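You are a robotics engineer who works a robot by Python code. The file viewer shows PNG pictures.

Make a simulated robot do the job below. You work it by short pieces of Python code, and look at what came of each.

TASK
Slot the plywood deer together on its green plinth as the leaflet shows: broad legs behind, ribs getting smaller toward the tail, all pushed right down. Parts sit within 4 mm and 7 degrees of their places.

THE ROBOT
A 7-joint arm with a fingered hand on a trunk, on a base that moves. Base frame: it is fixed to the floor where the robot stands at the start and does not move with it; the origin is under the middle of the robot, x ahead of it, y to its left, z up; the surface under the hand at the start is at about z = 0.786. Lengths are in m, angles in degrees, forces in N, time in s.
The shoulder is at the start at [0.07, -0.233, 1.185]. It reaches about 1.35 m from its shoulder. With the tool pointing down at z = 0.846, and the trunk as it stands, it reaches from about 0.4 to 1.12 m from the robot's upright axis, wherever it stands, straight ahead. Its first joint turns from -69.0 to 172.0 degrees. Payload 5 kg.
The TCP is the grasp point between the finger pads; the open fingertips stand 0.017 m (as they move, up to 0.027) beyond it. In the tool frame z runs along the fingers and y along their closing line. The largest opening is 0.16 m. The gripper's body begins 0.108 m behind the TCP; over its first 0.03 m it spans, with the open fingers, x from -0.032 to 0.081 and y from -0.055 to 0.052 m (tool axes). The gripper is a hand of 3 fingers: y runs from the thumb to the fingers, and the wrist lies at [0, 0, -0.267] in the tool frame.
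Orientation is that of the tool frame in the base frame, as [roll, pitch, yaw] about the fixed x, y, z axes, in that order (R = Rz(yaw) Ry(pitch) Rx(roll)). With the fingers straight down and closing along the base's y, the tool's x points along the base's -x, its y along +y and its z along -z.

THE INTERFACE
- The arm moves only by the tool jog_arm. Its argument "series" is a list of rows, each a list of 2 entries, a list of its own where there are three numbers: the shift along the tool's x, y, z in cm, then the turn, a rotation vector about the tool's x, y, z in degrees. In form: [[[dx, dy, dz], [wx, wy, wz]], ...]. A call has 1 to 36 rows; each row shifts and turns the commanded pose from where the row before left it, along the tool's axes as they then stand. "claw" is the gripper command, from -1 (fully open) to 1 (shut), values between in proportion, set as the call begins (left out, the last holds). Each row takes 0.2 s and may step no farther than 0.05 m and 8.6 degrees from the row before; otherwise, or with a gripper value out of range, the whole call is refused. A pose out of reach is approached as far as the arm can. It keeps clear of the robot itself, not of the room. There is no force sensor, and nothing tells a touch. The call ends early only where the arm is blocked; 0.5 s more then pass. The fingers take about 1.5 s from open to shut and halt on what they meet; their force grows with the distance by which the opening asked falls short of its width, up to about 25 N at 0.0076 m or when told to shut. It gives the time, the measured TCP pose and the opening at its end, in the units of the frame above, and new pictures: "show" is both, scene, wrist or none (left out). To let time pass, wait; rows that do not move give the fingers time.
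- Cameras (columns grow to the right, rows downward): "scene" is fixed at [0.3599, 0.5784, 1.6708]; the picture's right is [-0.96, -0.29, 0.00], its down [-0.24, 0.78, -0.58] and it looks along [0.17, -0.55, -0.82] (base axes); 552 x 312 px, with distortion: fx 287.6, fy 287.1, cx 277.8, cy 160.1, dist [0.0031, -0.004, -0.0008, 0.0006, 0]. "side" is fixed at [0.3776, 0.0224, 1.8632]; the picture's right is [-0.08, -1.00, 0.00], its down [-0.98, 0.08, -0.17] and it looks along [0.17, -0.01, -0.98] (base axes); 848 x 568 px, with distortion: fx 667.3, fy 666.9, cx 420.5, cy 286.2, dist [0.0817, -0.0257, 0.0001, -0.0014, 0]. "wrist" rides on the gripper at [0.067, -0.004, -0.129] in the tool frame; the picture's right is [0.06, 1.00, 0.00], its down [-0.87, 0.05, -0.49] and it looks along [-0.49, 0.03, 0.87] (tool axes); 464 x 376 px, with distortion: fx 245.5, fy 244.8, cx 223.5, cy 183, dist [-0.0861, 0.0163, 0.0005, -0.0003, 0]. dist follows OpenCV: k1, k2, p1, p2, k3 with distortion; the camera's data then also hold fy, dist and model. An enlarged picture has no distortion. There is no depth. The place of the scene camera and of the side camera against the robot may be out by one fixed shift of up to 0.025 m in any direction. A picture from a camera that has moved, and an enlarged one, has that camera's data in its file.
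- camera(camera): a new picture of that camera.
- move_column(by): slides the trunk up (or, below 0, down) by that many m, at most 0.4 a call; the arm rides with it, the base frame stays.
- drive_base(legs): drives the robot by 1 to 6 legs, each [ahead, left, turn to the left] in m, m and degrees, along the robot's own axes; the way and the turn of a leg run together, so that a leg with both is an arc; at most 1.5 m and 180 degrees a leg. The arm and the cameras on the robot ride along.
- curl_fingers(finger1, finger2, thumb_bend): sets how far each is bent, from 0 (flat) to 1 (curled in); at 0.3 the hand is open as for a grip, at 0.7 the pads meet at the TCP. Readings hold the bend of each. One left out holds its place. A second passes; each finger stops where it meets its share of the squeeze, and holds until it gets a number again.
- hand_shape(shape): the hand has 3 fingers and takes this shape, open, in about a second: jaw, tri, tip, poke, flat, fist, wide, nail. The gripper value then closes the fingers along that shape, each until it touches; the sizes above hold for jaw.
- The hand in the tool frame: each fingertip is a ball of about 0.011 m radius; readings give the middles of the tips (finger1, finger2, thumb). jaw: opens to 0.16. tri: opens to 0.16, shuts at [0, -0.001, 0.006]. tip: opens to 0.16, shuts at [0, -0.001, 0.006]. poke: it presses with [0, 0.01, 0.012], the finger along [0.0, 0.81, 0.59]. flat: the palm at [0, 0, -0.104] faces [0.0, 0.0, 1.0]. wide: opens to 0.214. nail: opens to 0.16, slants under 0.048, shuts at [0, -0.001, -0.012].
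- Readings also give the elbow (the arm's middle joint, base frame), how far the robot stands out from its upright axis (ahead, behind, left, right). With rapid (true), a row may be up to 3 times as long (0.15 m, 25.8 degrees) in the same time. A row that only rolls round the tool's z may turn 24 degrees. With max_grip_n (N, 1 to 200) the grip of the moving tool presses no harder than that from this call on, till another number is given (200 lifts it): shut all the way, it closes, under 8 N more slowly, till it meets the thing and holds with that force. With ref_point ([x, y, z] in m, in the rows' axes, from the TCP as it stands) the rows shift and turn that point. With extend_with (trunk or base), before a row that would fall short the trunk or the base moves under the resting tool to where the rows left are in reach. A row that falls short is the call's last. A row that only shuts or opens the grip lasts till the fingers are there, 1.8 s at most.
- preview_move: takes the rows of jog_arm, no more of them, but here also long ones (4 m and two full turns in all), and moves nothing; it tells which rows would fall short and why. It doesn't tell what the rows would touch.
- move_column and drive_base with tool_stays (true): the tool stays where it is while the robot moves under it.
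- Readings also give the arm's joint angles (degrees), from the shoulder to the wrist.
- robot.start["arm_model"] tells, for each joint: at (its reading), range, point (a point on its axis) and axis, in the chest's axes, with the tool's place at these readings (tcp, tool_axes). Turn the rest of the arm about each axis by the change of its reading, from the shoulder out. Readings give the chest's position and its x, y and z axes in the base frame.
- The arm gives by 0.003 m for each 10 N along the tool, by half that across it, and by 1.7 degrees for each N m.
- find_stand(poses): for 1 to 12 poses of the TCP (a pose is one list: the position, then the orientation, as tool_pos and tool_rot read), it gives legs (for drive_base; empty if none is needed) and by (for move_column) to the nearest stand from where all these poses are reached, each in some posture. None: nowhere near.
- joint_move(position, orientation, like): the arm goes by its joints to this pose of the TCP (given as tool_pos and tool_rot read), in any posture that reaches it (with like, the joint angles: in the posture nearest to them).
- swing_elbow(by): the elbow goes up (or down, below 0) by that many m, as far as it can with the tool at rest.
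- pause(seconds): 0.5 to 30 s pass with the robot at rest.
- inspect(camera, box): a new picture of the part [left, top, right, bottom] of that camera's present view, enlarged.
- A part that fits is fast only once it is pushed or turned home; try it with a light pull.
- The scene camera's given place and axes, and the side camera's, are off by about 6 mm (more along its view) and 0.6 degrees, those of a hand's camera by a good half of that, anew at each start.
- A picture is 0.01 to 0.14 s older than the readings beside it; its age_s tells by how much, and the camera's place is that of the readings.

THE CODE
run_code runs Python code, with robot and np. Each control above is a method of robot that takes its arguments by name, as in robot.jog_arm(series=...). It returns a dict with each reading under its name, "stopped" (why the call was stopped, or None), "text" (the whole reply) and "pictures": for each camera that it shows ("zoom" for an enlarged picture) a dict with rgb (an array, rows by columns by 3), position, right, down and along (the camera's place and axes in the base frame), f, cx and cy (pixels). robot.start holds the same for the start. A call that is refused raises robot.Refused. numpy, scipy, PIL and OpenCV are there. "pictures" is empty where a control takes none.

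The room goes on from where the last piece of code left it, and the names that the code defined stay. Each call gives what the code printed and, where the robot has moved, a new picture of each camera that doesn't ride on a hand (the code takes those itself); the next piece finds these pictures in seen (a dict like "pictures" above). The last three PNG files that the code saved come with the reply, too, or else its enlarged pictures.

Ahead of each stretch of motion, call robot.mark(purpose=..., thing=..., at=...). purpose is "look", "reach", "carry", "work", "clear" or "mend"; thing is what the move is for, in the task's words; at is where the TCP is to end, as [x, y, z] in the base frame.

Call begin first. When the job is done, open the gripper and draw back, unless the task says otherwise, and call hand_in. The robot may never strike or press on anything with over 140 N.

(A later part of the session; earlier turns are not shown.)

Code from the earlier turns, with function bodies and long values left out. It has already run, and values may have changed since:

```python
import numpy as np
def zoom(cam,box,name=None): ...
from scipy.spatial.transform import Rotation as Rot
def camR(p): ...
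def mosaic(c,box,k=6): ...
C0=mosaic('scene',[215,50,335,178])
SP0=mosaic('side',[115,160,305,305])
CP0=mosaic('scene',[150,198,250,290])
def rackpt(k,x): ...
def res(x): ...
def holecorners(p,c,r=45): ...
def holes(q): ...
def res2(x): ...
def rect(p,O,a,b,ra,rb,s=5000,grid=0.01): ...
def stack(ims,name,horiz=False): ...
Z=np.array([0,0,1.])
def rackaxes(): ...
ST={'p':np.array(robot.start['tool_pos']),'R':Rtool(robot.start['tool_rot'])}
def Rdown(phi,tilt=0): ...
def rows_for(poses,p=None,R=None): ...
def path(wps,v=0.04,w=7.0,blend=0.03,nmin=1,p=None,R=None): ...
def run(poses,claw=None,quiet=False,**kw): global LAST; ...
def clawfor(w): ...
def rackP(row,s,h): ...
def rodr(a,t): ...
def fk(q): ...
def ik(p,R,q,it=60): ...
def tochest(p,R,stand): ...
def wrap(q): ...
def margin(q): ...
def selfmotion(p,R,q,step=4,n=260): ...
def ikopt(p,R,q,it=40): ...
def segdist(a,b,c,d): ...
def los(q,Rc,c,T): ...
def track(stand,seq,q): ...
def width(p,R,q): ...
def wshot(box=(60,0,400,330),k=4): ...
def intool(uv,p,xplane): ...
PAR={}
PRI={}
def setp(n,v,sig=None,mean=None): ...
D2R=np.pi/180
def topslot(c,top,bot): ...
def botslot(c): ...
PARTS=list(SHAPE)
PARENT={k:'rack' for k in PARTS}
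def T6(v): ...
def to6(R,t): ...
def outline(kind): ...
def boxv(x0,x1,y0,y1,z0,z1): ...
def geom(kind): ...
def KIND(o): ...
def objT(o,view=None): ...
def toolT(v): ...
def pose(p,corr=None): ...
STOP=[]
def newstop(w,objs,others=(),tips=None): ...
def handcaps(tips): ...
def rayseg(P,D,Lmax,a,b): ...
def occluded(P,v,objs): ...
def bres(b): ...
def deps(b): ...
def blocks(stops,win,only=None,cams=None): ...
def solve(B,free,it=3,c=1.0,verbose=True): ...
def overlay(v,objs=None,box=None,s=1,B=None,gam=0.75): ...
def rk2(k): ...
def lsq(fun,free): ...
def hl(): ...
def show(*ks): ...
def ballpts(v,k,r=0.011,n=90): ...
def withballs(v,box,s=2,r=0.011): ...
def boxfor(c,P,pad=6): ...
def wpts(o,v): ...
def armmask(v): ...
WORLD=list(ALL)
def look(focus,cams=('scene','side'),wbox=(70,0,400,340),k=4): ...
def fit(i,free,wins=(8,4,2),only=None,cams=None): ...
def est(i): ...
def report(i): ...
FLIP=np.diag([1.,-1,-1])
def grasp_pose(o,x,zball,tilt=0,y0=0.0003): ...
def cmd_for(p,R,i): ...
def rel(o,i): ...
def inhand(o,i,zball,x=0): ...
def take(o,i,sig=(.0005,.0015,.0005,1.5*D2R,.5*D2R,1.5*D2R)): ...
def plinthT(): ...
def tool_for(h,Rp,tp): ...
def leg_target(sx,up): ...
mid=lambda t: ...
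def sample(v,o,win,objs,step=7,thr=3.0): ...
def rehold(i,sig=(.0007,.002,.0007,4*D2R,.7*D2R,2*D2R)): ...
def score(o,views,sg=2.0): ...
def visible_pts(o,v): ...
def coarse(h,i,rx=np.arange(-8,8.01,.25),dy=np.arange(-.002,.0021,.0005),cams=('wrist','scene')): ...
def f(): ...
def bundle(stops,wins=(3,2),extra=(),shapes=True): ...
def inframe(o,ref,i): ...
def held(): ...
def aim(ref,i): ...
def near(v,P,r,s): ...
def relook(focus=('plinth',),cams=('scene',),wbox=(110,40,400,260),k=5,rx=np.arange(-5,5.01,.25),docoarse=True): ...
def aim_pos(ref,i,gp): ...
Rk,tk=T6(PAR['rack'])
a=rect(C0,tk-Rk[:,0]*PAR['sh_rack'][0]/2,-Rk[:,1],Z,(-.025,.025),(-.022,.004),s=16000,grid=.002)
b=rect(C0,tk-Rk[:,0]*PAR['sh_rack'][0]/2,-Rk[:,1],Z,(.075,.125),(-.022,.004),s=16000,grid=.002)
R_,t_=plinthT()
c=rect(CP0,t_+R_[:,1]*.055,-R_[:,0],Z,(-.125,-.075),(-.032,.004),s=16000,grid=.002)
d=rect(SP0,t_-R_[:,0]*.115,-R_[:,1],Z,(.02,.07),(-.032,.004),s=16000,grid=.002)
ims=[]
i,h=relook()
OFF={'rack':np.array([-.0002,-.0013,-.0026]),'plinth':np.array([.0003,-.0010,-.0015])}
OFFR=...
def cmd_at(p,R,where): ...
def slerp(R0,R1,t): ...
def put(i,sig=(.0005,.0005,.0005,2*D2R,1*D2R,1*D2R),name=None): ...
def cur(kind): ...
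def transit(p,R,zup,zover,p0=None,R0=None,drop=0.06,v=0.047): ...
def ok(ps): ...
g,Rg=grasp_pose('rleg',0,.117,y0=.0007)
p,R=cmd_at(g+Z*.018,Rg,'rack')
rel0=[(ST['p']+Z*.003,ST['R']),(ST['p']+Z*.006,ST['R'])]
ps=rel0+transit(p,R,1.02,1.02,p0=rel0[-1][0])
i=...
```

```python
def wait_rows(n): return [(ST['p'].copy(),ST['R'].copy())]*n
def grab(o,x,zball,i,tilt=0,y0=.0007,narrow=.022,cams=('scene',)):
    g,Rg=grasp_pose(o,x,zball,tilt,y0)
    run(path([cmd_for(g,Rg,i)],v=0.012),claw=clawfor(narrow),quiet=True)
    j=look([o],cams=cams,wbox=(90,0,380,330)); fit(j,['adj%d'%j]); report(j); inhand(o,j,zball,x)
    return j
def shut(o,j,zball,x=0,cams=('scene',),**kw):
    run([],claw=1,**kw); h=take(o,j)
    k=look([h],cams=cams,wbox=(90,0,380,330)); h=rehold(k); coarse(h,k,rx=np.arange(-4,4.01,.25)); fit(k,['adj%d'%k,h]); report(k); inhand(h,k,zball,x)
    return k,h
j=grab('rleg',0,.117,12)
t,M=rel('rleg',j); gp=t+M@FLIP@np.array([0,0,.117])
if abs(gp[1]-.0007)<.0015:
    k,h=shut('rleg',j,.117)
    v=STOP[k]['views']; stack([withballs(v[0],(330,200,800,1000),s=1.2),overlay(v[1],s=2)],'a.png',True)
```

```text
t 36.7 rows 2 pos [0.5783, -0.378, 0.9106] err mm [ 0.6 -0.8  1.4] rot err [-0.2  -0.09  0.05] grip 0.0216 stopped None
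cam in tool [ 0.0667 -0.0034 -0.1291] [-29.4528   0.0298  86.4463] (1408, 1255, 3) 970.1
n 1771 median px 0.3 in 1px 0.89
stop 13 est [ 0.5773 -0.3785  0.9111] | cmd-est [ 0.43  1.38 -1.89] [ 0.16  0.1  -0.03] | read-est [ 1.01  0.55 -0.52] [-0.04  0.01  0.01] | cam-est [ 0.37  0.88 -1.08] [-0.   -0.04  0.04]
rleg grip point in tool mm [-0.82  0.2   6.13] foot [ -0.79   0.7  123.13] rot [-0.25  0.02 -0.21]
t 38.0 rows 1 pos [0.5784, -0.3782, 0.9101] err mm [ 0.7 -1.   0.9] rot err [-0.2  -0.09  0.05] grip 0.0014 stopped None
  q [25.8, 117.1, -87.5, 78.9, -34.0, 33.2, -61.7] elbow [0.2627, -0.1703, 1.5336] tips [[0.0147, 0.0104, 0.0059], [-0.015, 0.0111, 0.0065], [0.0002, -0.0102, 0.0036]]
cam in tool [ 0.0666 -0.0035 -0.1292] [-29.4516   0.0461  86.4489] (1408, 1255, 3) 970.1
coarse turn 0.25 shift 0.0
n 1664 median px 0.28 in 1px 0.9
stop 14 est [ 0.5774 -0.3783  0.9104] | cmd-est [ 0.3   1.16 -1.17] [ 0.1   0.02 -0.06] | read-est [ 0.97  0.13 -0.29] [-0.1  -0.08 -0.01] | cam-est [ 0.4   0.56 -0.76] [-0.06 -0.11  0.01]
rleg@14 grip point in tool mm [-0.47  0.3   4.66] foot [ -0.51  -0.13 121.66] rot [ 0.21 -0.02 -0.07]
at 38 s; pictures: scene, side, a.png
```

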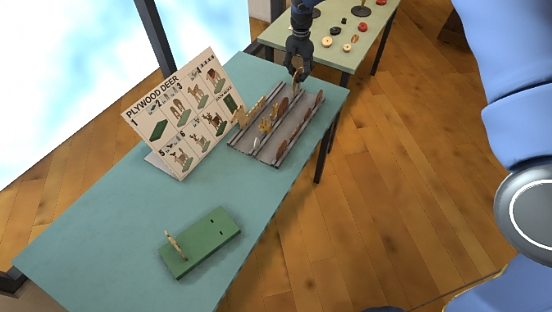

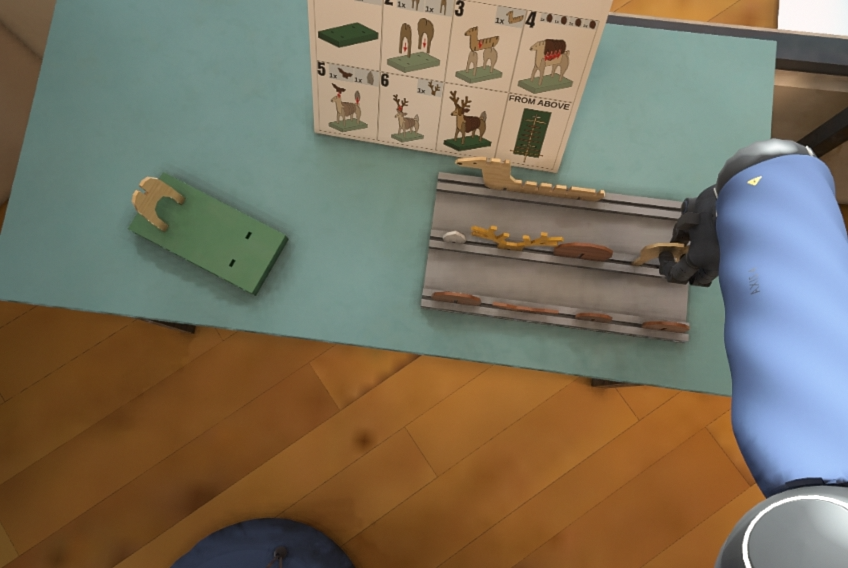

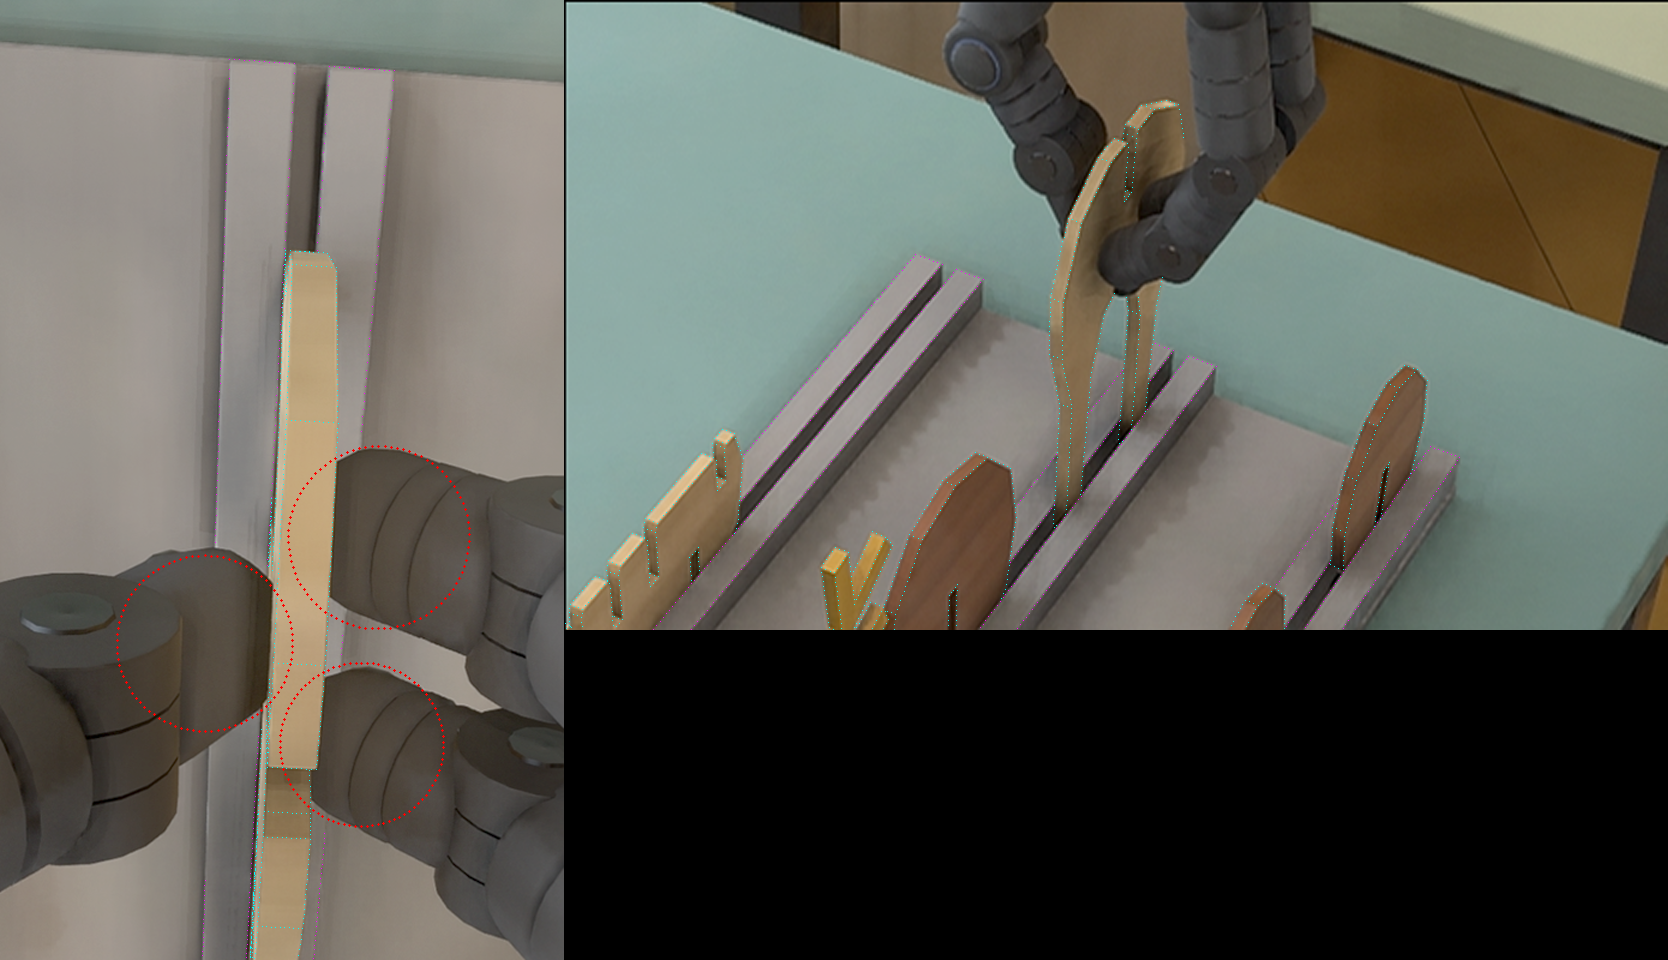

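```python
def expect_pivot(deg):
    h=held(); R0,t0=T6(PAR[h]); Ra=Rot.from_euler('x',deg,degrees=True).as_matrix(); piv=np.array([0,0,.005]); n=KIND(h)+'@x%d'%len(STOP); PARENT[n]='tool'
    x=to6(Ra@R0,piv+Ra@(t0-piv)); x[3]%=2*np.pi; setp(n,x,PRI[h][1]); WORLD[WORLD.index(h)]=n; return n
h=expect_pivot(2.2)
p,R=cmd_at(*tool_for(h,*leg_target(-1,0.011)),'plinth')
p0=ST['p']; R0=ST['R']; up=np.r_[p0[:2],1.085]; ov=np.r_[p[:2],1.07]
ps=path([(up,R0),(up+(ov-up)*.7,slerp(R0,R,.8)),(np.r_[p[:2],p[2]+.06],R),(p,R)],v=0.047,blend=0.05)
print(np.round(np.array([a for a,_ in ps]),3).T)
if ok(ps):
    robot.mark(purpose='carry',thing='rear (broad) legs to the plinth',at=[float(a) for a in p-Z*.028])
    run(ps)
    i,h=relook(wbox=(30,0,340,260),k=5,cams=('scene','side')); inhand(h,i,.117); inframe(h,leg_target(-1,0),i)
    v=STOP[i]['views']; stack([near(v[0],hl()[2],(60,70),6),near(v[1],hl()[3],(35,45),9)],'a.png',True); stack([overlay(v[0],s=.7),overlay(v[2],s=.7)],'b.png',True)
```

```text
[[ 0.578  0.578  0.578  0.578  0.583  0.589  0.594  0.6    0.605  0.611  0.617  0.622  0.628  0.633  0.639  0.644  0.649  0.654  0.659  0.659  0.659]
 [-0.377 -0.377 -0.377 -0.372 -0.334 -0.289 -0.243 -0.197 -0.152 -0.106 -0.061 -0.015  0.03   0.076  0.12   0.163  0.206  0.248  0.282  0.287  0.287]
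 [ 0.928  0.964  1.01   1.055  1.078  1.083  1.082  1.081  1.08   1.079  1.078  1.077  1.076  1.071  1.06   1.046  1.029  1.013  0.984  0.954  0.938]]
t 43.3 rows 21 pos [0.6583, 0.2889, 0.939] err mm [-0.9  1.8  0.6] rot err [ 0.06 -0.29  0.18] grip 0.0012 stopped None
  q [-31.3, 129.7, -5.9, 117.0, -40.5, 12.8, -70.3] elbow [0.4735, 0.0801, 1.6187] tips [[0.0151, 0.0106, 0.0064], [-0.0153, 0.01, 0.0076], [0.0002, -0.0102, 0.0036]]
cam in tool [ 0.069  -0.0046 -0.1287] [-29.5222   0.0349  86.5615] (1420, 1686, 3) 1217.3
coarse turn 0.0 shift 0.0
n 880 median px 0.28 in 1px 0.91
stop 15 est [0.6596 0.2885 0.939 ] | cmd-est [-0.41 -1.33 -0.61] [-0.09  0.26 -0.26] | read-est [-1.28  0.43  0.01] [-0.03 -0.02 -0.08] | cam-est [ 0.66 -0.13 -0.87] [ 0.05  0.05 -0.17]
rleg@15 grip point in tool mm [-0.28  0.45  4.36] foot [ -0.32  -4.35 121.26] rot [ 2.35 -0.02 -0.15]
rleg@15 off its target: mm [ 1.55  0.68 10.43] deg [ 0.07 -0.44  0.29]
at 43 s; pictures: scene, side, a.png, b.png
```

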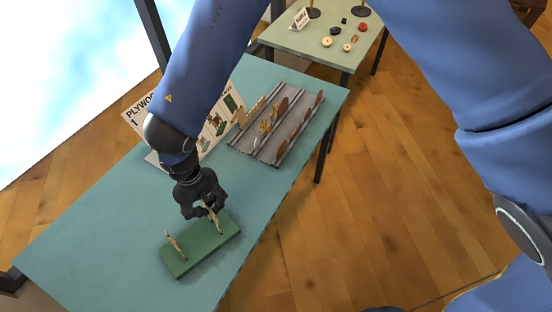

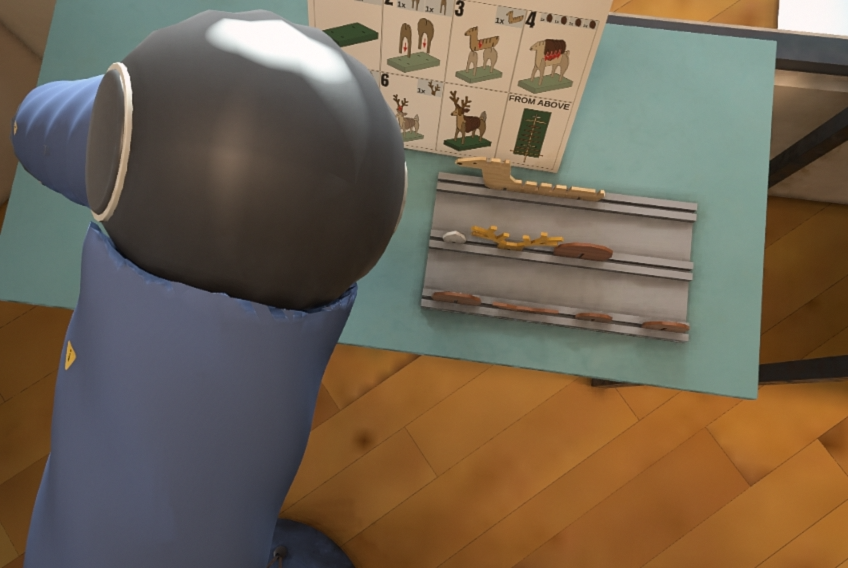

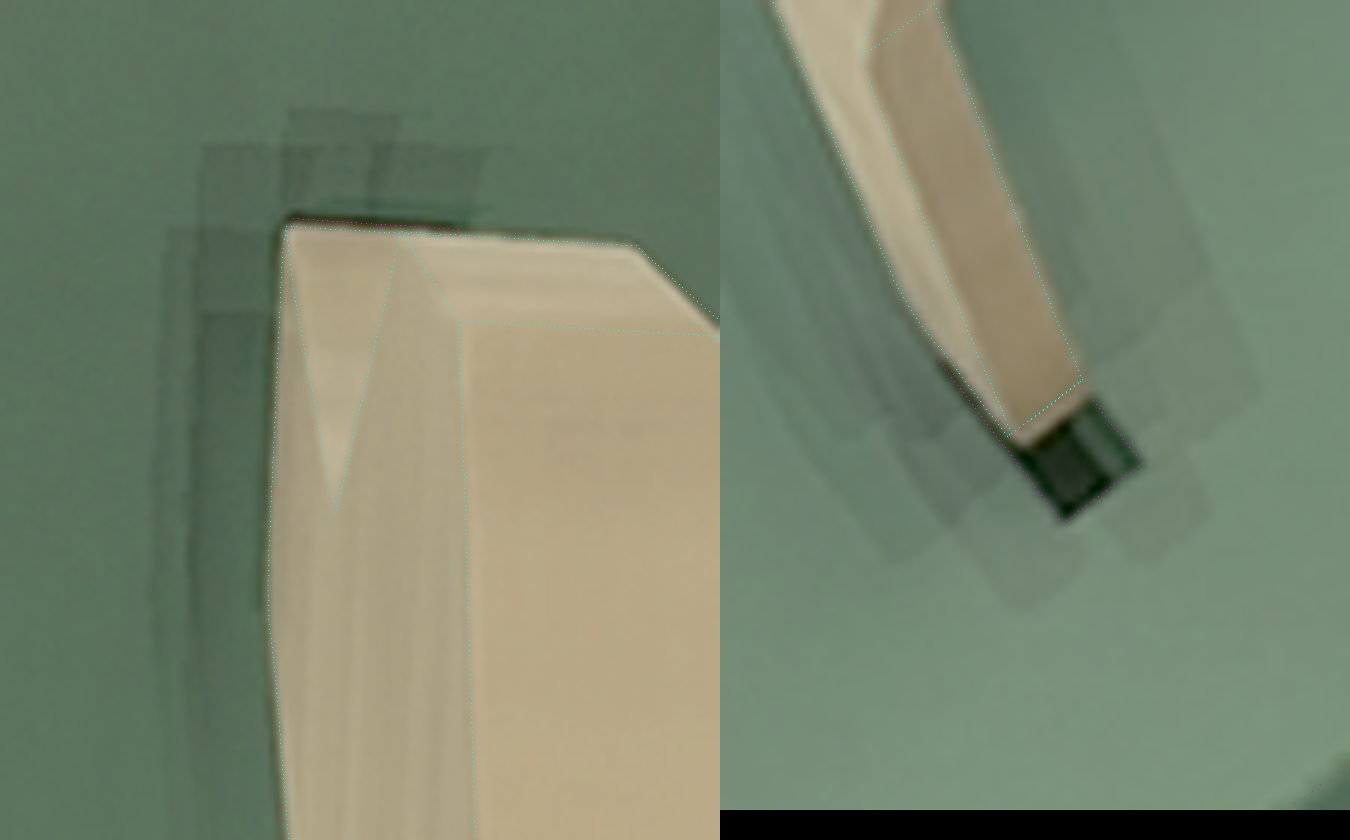

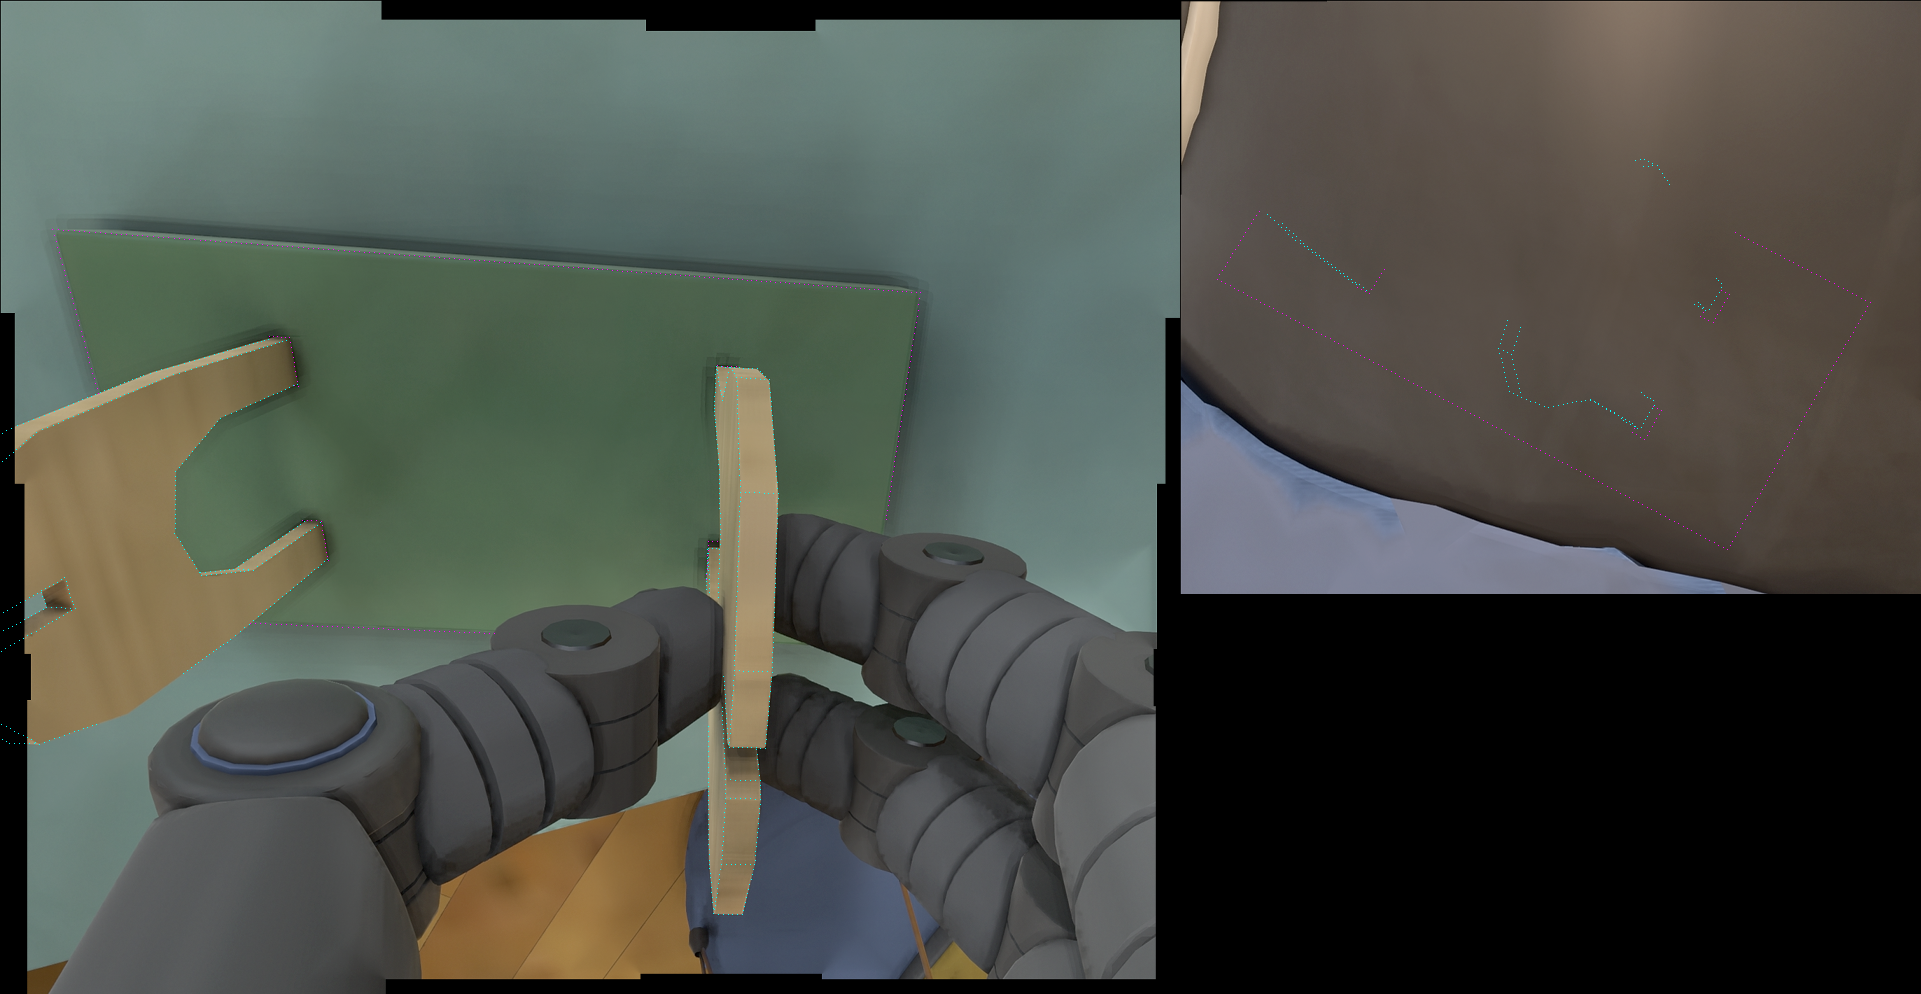

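```python
STOP[15]['views'].pop()
p,R=aim(leg_target(-1,0.0042),15)
run(path([(p,R)],v=0.006))
i,h=relook(wbox=(30,0,340,260),k=5); inhand(h,i,.117); inframe(h,leg_target(-1,0),i)
v=STOP[i]['views']; stack([near(v[0],hl()[2],(60,70),6),near(v[1],hl()[3],(35,45),9)],'a.png',True)
```

```text
t 44.8 rows 2 pos [0.6575, 0.2889, 0.9321] err mm [-0.9  1.9 -0.1] rot err [-0.27 -0.    0.07] grip 0.0012 stopped None
  q [-32.3, 129.6, -5.5, 116.6, -40.5, 13.1, -69.8] elbow [0.4774, 0.0812, 1.6174] tips [[0.0151, 0.0106, 0.0064], [-0.0153, 0.01, 0.0076], [0.0002, -0.0102, 0.0036]]
cam in tool [ 0.0677 -0.0039 -0.1302] [-29.4608  -0.083   86.4903] (1420, 1686, 3) 1217.3
coarse turn 0.0 shift 0.0
n 858 median px 0.27 in 1px 0.94
stop 16 est [0.6581 0.2884 0.9331] | cmd-est [ 0.23 -1.37 -0.95] [0.12 0.07 0.02] | read-est [-0.64  0.51 -1.  ] [-0.15  0.06  0.09] | cam-est [ 0.04  0.22 -0.4 ] [0.   0.03 0.07]
rleg@16 grip point in tool mm [-0.29  0.45  4.38] foot [ -0.33  -4.39 121.28] rot [ 2.37 -0.02 -0.16]
rleg@16 off its target: mm [-0.69 -0.86  4.53] deg [-0.26  0.05 -0.27]
at 45 s; pictures: scene, side, a.png
```

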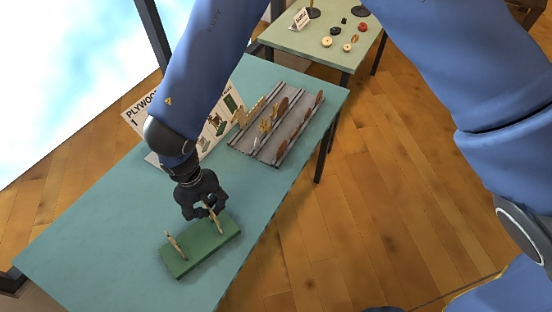

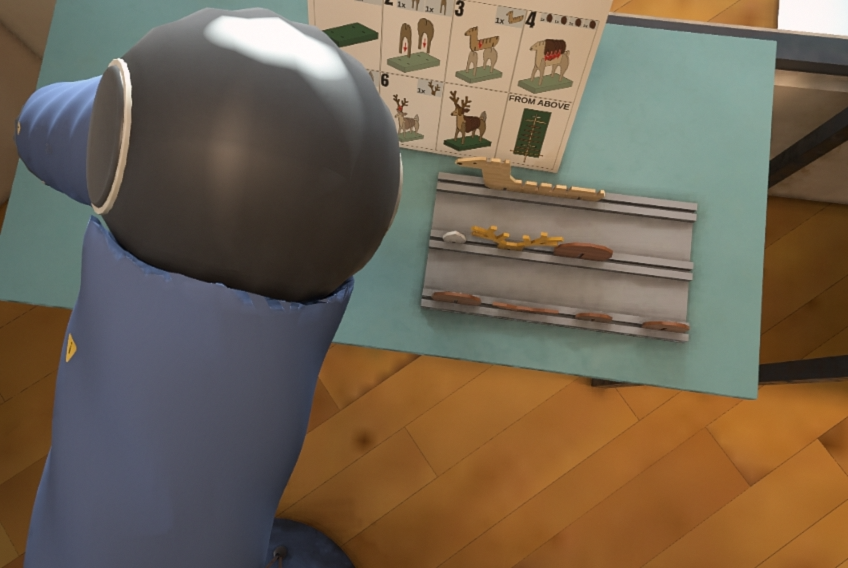

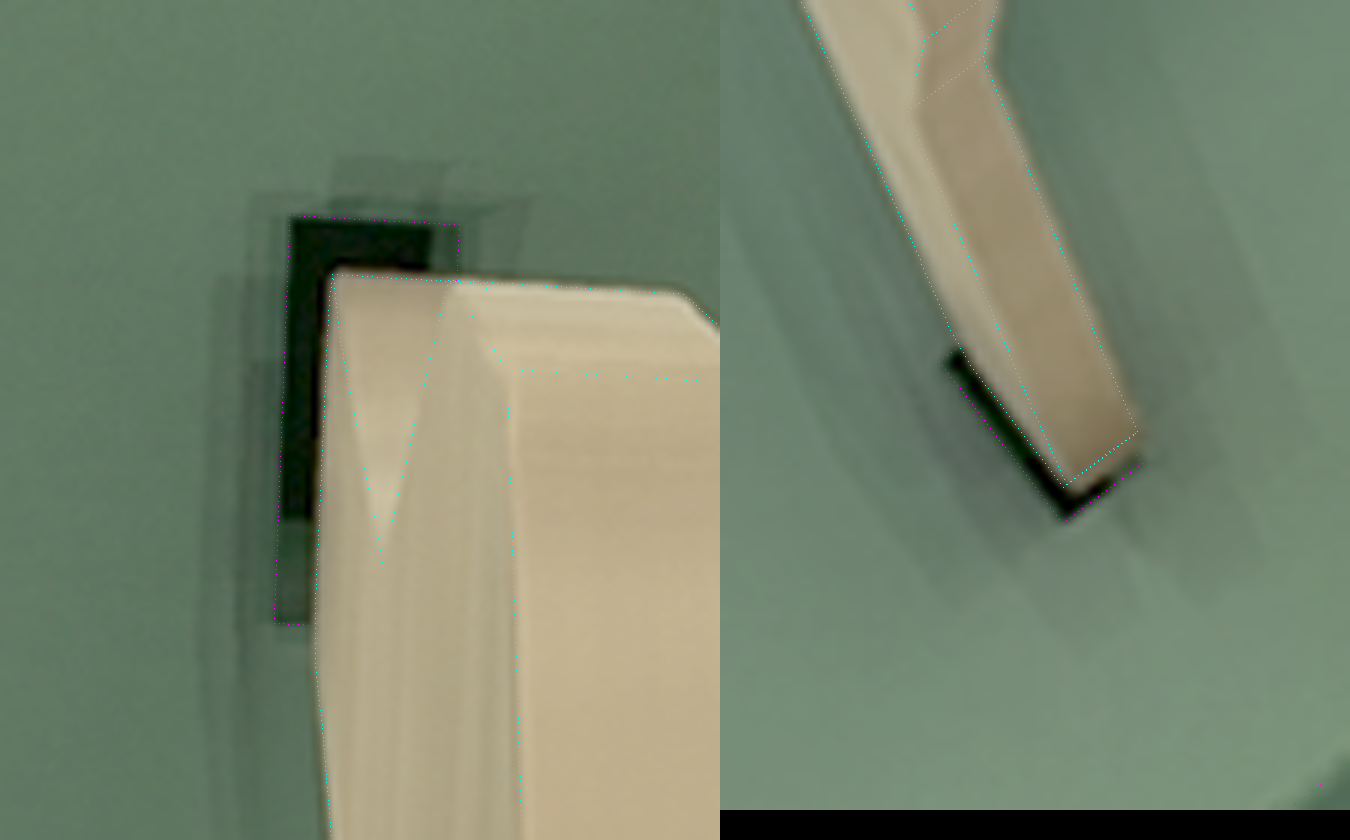

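```python
p,R=aim_pos(leg_target(-1,0.0038),16,np.zeros(3)); print((p-ST['p'])*1000)
run([(p,R)])
i,h=relook(wbox=(30,0,340,260),k=5,docoarse=False); inhand(h,i,.117); inframe(h,leg_target(-1,0),i)
v=STOP[i]['views']; stack([near(v[0],hl()[2],(60,70),6),near(v[1],hl()[3],(35,45),9)],'a.png',True)
```

```text
[ 1.0416  0.3569 -0.7281]
t 45.3 rows 1 pos [0.6588, 0.2886, 0.931] err mm [-0.6  1.2 -0.4] rot err [-0.27 -0.    0.07] grip 0.0012 stopped None
  q [-32.5, 129.6, -5.4, 116.4, -40.5, 13.1, -69.9] elbow [0.4798, 0.0813, 1.614] tips [[0.0151, 0.0106, 0.0064], [-0.0153, 0.01, 0.0076], [0.0002, -0.0102, 0.0036]]
cam in tool [ 0.0674 -0.0047 -0.1307] [-29.406   -0.0332  86.5686] (1420, 1686, 3) 1217.3
n 856 median px 0.29 in 1px 0.94
stop 17 est [0.6592 0.2883 0.9326] | cmd-est [ 0.23 -0.92 -1.2 ] [0.13 0.08 0.03] | read-est [-0.38  0.31 -1.63] [-0.14  0.08  0.1 ] | cam-est [ 0.6   0.73 -0.69] [-0.05  0.02  0.  ]
rleg@17 grip point in tool mm [-0.3   0.45  4.39] foot [ -0.32  -4.4  121.29] rot [ 2.38 -0.01 -0.16]
rleg@17 off its target: mm [ 0.3  -0.38  4.04] deg [-0.26  0.02 -0.29]
at 45 s; pictures: scene, side, a.png
```

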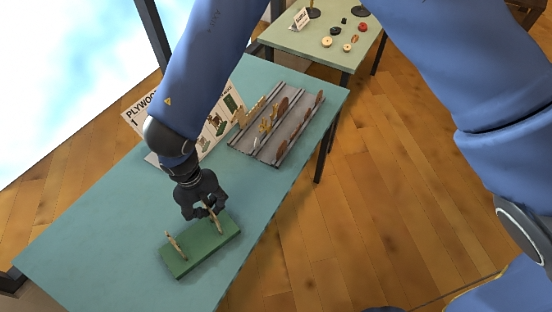

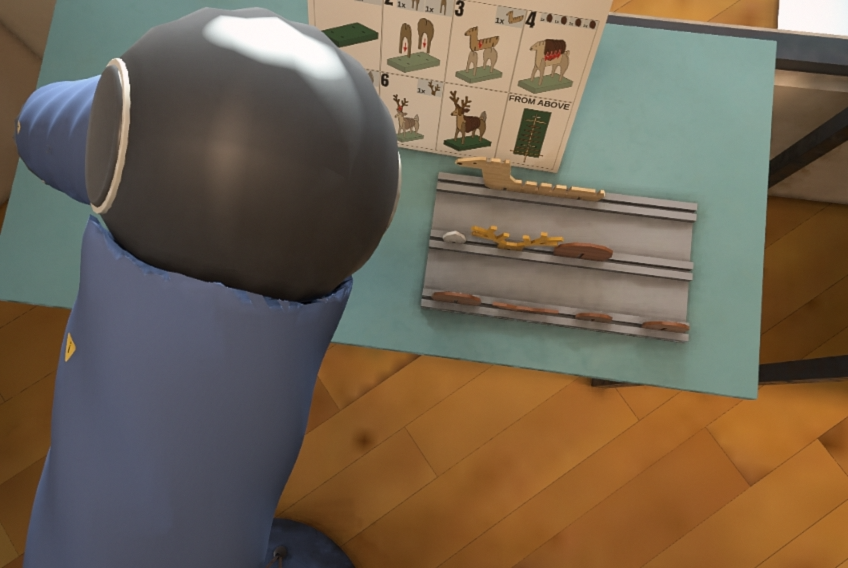

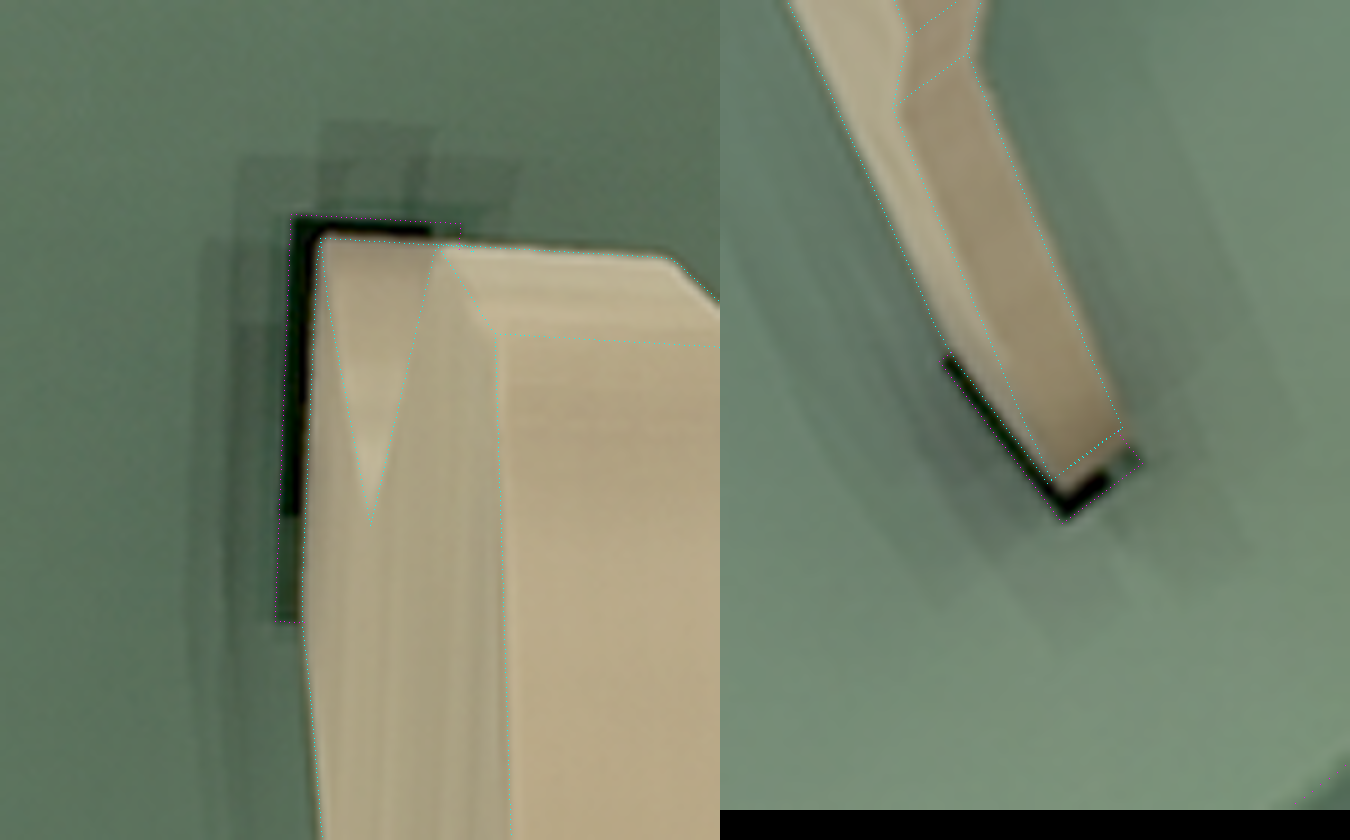

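```python
ref=leg_target(-1,0.0036); p,R=aim_pos((ref[0],ref[1]+ref[0]@[0.0001,0.00015,0]),17,np.zeros(3)); print((p-ST['p'])*1000)
run([(p,R),(p-Z*.0015,R),(p-Z*.0045,R)])
i,h=relook(wbox=(30,0,340,260),k=5); inhand(h,i,.117); inframe(h,leg_target(-1,0),i)
v=STOP[i]['views']; stack([near(v[0],hl()[2],(60,70),6),near(v[1],hl()[3],(35,45),9)],'a.png',True)
```

```text
[ 0.1162  0.5534 -0.4425]
t 46.4 rows 3 pos [0.659, 0.288, 0.928] err mm [-0.5  0.1  1.5] rot err [-0.27 -0.    0.07] grip 0.0012 stopped None
  q [-33.0, 129.5, -5.2, 116.4, -40.3, 12.7, -69.8] elbow [0.4817, 0.0818, 1.6125] tips [[0.0151, 0.0106, 0.0064], [-0.0153, 0.01, 0.0076], [0.0002, -0.0102, 0.0036]]
cam in tool [ 0.0659 -0.0051 -0.1296] [-29.4771  -0.0333  86.6284] (1420, 1686, 3) 1217.3
coarse turn 0.0 shift 0.0
n 819 median px 0.29 in 1px 0.95
stop 18 est [0.659  0.2888 0.9278] | cmd-est [ 0.56 -0.88 -1.32] [0.17 0.06 0.05] | read-est [ 0.03 -0.8   0.19] [-0.11  0.06  0.12] | cam-est [-0.2   0.86  0.11] [ 0.01  0.06 -0.04]
rleg@18 grip point in tool mm [-0.27  0.46  4.31] foot [ -0.52  -4.52 121.2 ] rot [ 2.44 -0.12 -0.17]
rleg@18 off its target: mm [-0.36 -0.03 -0.7 ] deg [-0.24  0.13 -0.3 ]
at 46 s; pictures: scene, side, a.png
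```

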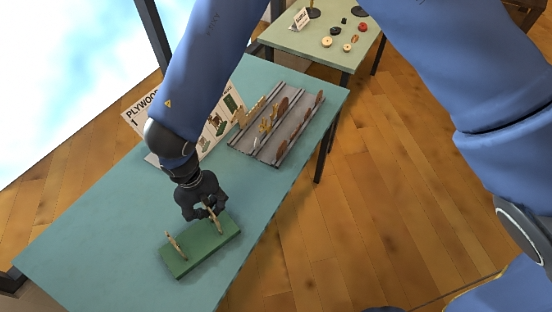

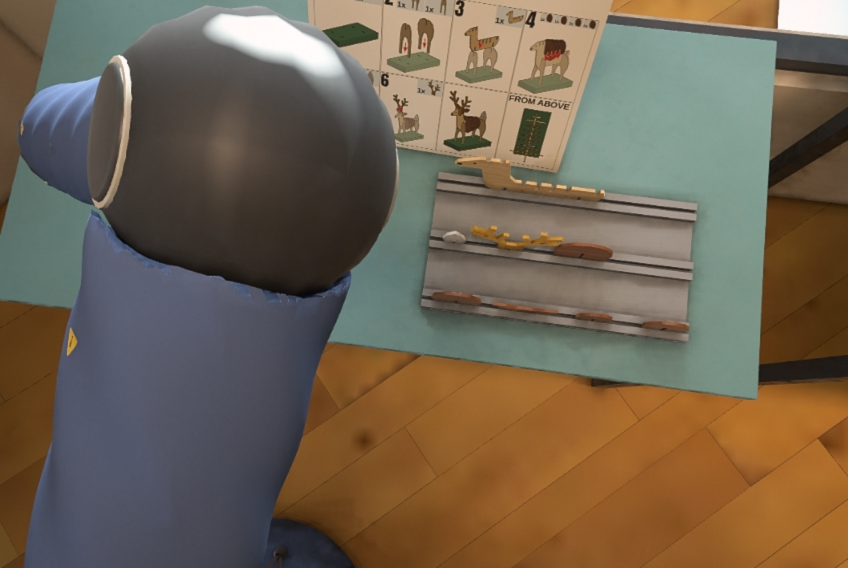

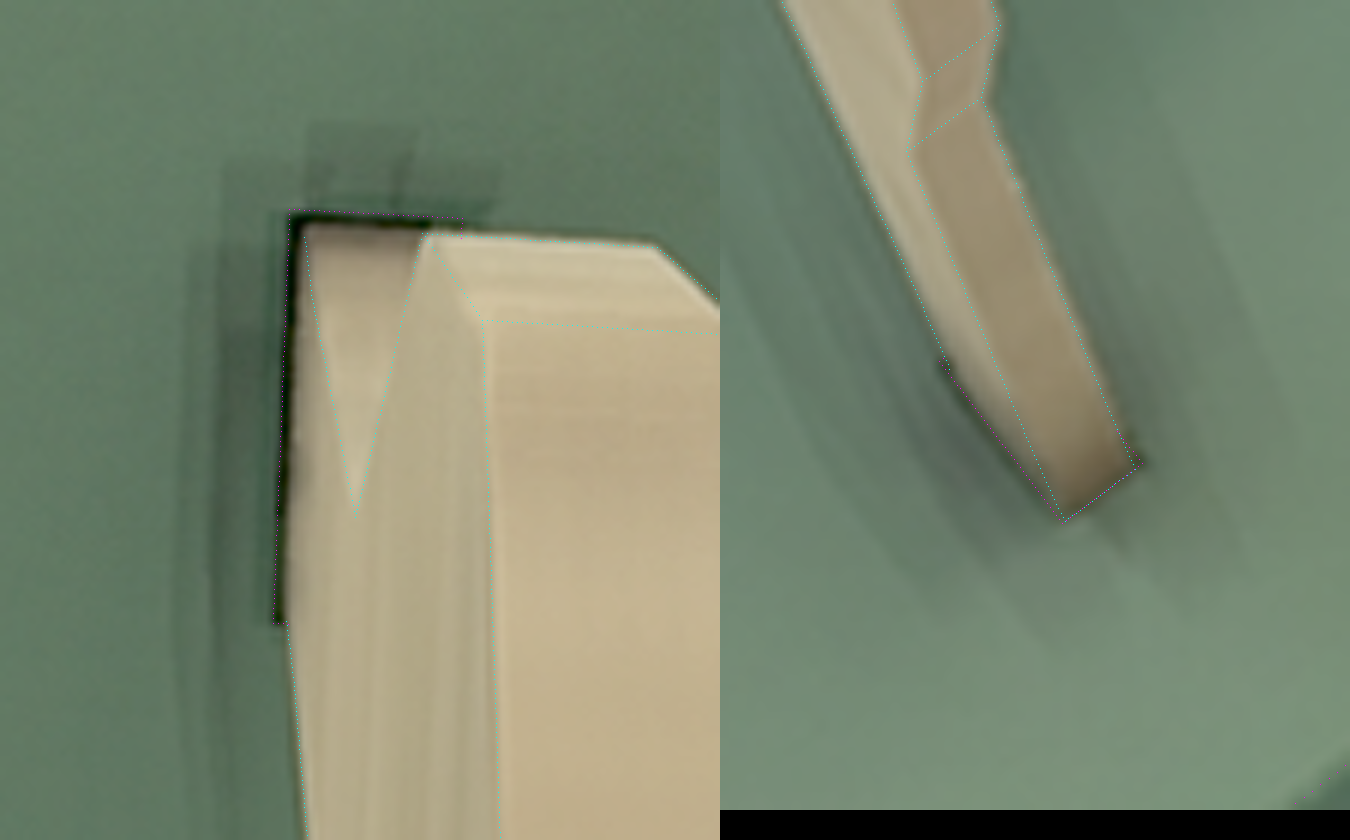

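```python
p,R=aim_pos(leg_target(-1,-0.0225),18,np.array([0,0,.117])); print((p-ST['p'])*1000)
robot.mark(purpose='work',thing='press the rear legs home',at=[float(a) for a in p])
run(path([(p,R)],v=0.007))
i,h=relook(wbox=(30,0,340,260),k=5); inhand(h,i,.117); inframe(h,leg_target(-1,0),i)
v=STOP[i]['views']; stack([overlay(v[0],s=.6),overlay(v[1],s=1.3)],'a.png',True)
```

```text
[ -0.179   -0.4393 -21.8009]
t 47.8 rows 5 pos [0.658, 0.2901, 0.9107] err mm [-1.4  2.6  6. ] rot err [-0.24 -0.14  0.07] grip 0.0013 stopped None
  q [-35.3, 128.9, -4.4, 115.7, -39.5, 11.6, -69.9] elbow [0.4903, 0.0827, 1.5973] tips [[0.0151, 0.0106, 0.0064], [-0.0141, 0.0104, 0.0056], [0.0002, -0.0102, 0.0036]]
cam in tool [ 0.0684 -0.0044 -0.129 ] [-29.4878   0.0748  86.5476] (1420, 1686, 3) 1217.3
coarse turn 0.0 shift 0.0
n 775 median px 0.27 in 1px 0.92
stop 19 est [0.6591 0.2891 0.911 ] | cmd-est [ 0.24 -1.63 -6.32] [0.16 0.09 0.06] | read-est [-1.11  0.98 -0.31] [-0.08 -0.05  0.13] | cam-est [ 0.19  0.44 -0.89] [-0.05  0.02  0.05]
rleg@19 grip point in tool mm [-0.31  0.64  3.79] foot [ -0.42  -4.14 120.69] rot [ 2.34 -0.05 -0.17]
rleg@19 off its target: mm [ -0.27   0.01 -16.97] deg [-0.32  0.04 -0.29]
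at 48 s; pictures: scene, side, a.png
```

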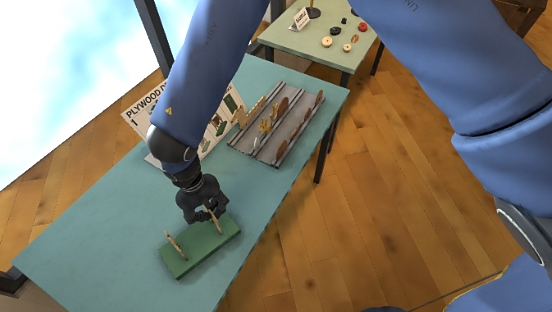

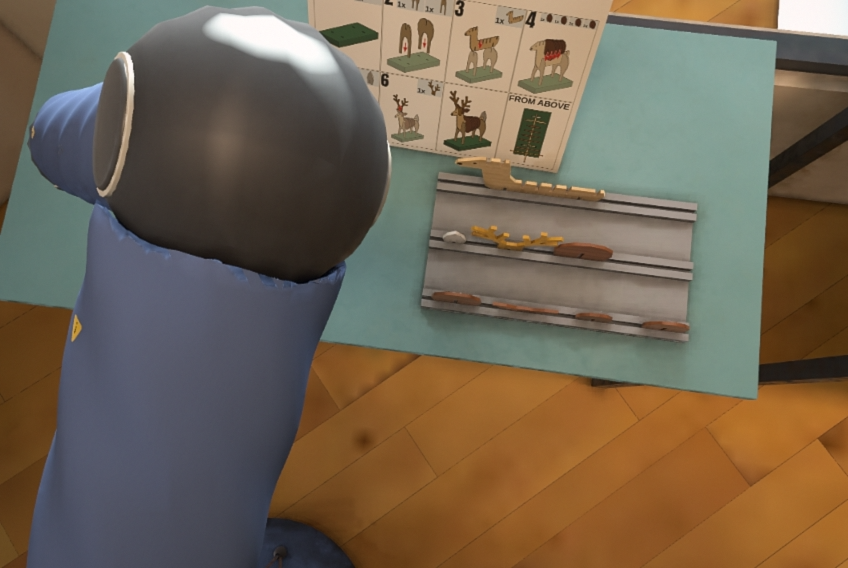

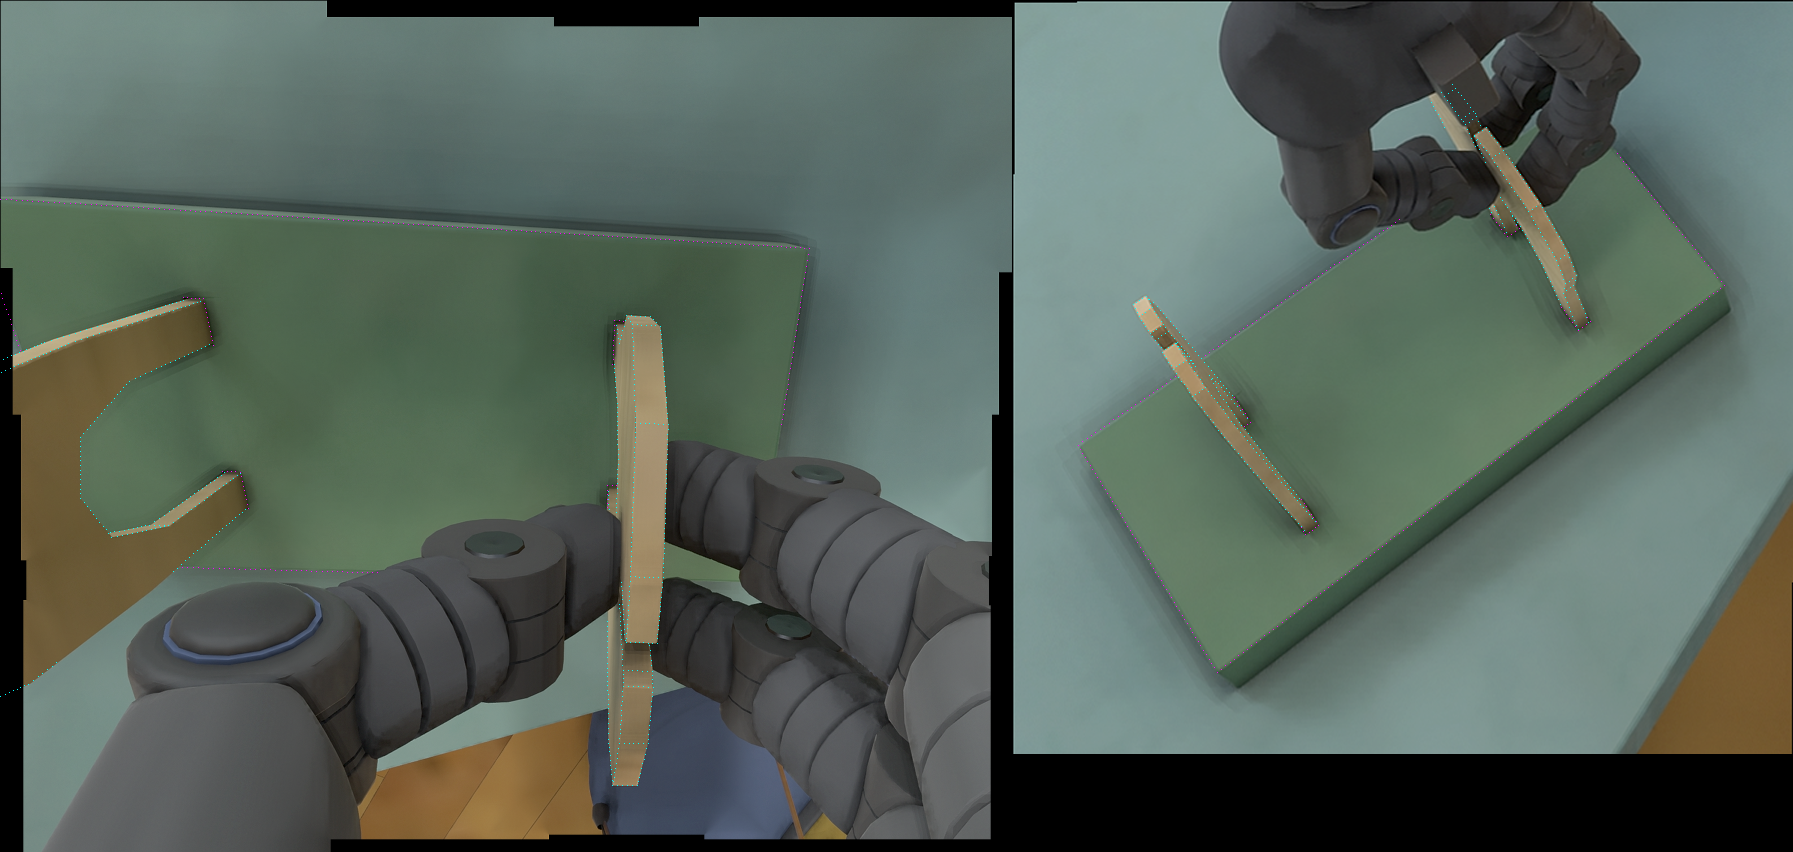

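```python
def standing(): return [o for o in WORLD if PARENT[o]=='plinth']
def addview(i,c,objs,pad=10):
    v=mosaic(c,boxfor(c,np.concatenate([wpts(o,STOP[i]['views'][0]) for o in objs]),pad)); v['stop']=i; v['mask']=armmask(v); STOP[i]['views'].append(v); return v
def onplinth():
    for o in standing(): print('  ',o,np.round(PAR[o][:3]*1000,2),np.round(PAR[o][3:]/D2R,2))
put(19)
OFF['rack']=np.array([0,.0003,-.0018]); OFFR['rack']=np.eye(3); OFFR['plinth']=np.eye(3)
g,Rg=grasp_pose('spine',-.012,.026,y0=.0005); p,R=cmd_at(g+Z*.018,Rg,'rack')
rel0=[(ST['p']+Z*.003,ST['R']),(ST['p']+Z*.006,ST['R'])]
ps=rel0+transit(p,R,1.02,1.0,p0=rel0[-1][0])
print(len(ps)); print(np.round(np.array([a for a,_ in ps]),3).T)
if ok(ps):
    robot.mark(purpose='reach',thing='body plate',at=[float(a) for a in g])
    run(ps,claw=clawfor(.032))
    i=look(['spine'],cams=('scene',)); a=addview(i,'side',['plinth']+standing()); b=addview(i,'scene',['plinth']+standing())
    fit(i,['adj%d'%i]+standing(),wins=(12,8,5,3,2)); report(i); inhand('spine',i,.026,-.012); onplinth()
    v=STOP[i]['views']; stack([withballs(v[0],(300,200,900,1300),s=.8),overlay(a,s=.7),overlay(v[1],s=1)],'a.png',True)
```

```text
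20
[[ 0.659  0.659  0.659  0.659  0.661  0.667  0.672  0.677  0.683  0.688  0.693  0.699  0.704  0.709  0.715  0.718  0.718  0.718  0.718  0.718]
 [ 0.287  0.287  0.287  0.287  0.27   0.228  0.184  0.14   0.095  0.051  0.007 -0.037 -0.081 -0.126 -0.169 -0.199 -0.201 -0.201 -0.201 -0.201]
 [ 0.908  0.911  0.928  0.964  1.002  1.015  1.016  1.014  1.012  1.01   1.009  1.007  1.005  1.003  0.999  0.969  0.925  0.88   0.85   0.836]]
t 52.3 rows 20 pos [0.7177, -0.2003, 0.8359] err mm [-0.7  1.   0.3] rot err [ 0.03  0.19 -0.09] grip 0.0335 stopped None
  q [2.9, 107.5, -55.6, 79.8, -40.0, 25.1, -50.4] elbow [0.3712, -0.1302, 1.4739] tips [[0.015, 0.0258, 0.0065], [-0.015, 0.0259, 0.0061], [-0.0003, -0.0282, 0.004]]
cam in tool [ 0.0674 -0.0033 -0.1312] [-29.463   -0.0353  86.4648] (1463, 1431, 3) 969.3
n 1940 median px 0.27 in 1px 0.87
stop 20 est [ 0.7172 -0.2008  0.8367] | cmd-est [ 1.16 -0.46 -1.03] [ 0.   -0.02  0.01] | read-est [ 0.47  0.53 -0.78] [ 0.03  0.17 -0.07] | cam-est [-0.25  0.25  0.78] [ 0.06  0.06 -0.07]
spine grip point in tool mm [ 0.47 -0.8  22.93] foot [12.47 -0.81 48.93] rot [ 0.02 -0.01 -0.01]
   fleg@p11 [ 61.86   0.05 -17.15] [  0.07   0.05 -90.03]
   rleg@p19 [-62.09   0.14 -17.11] [ -1.5    0.08 -89.98]
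at 52 s; pictures: scene, side, a.png
```

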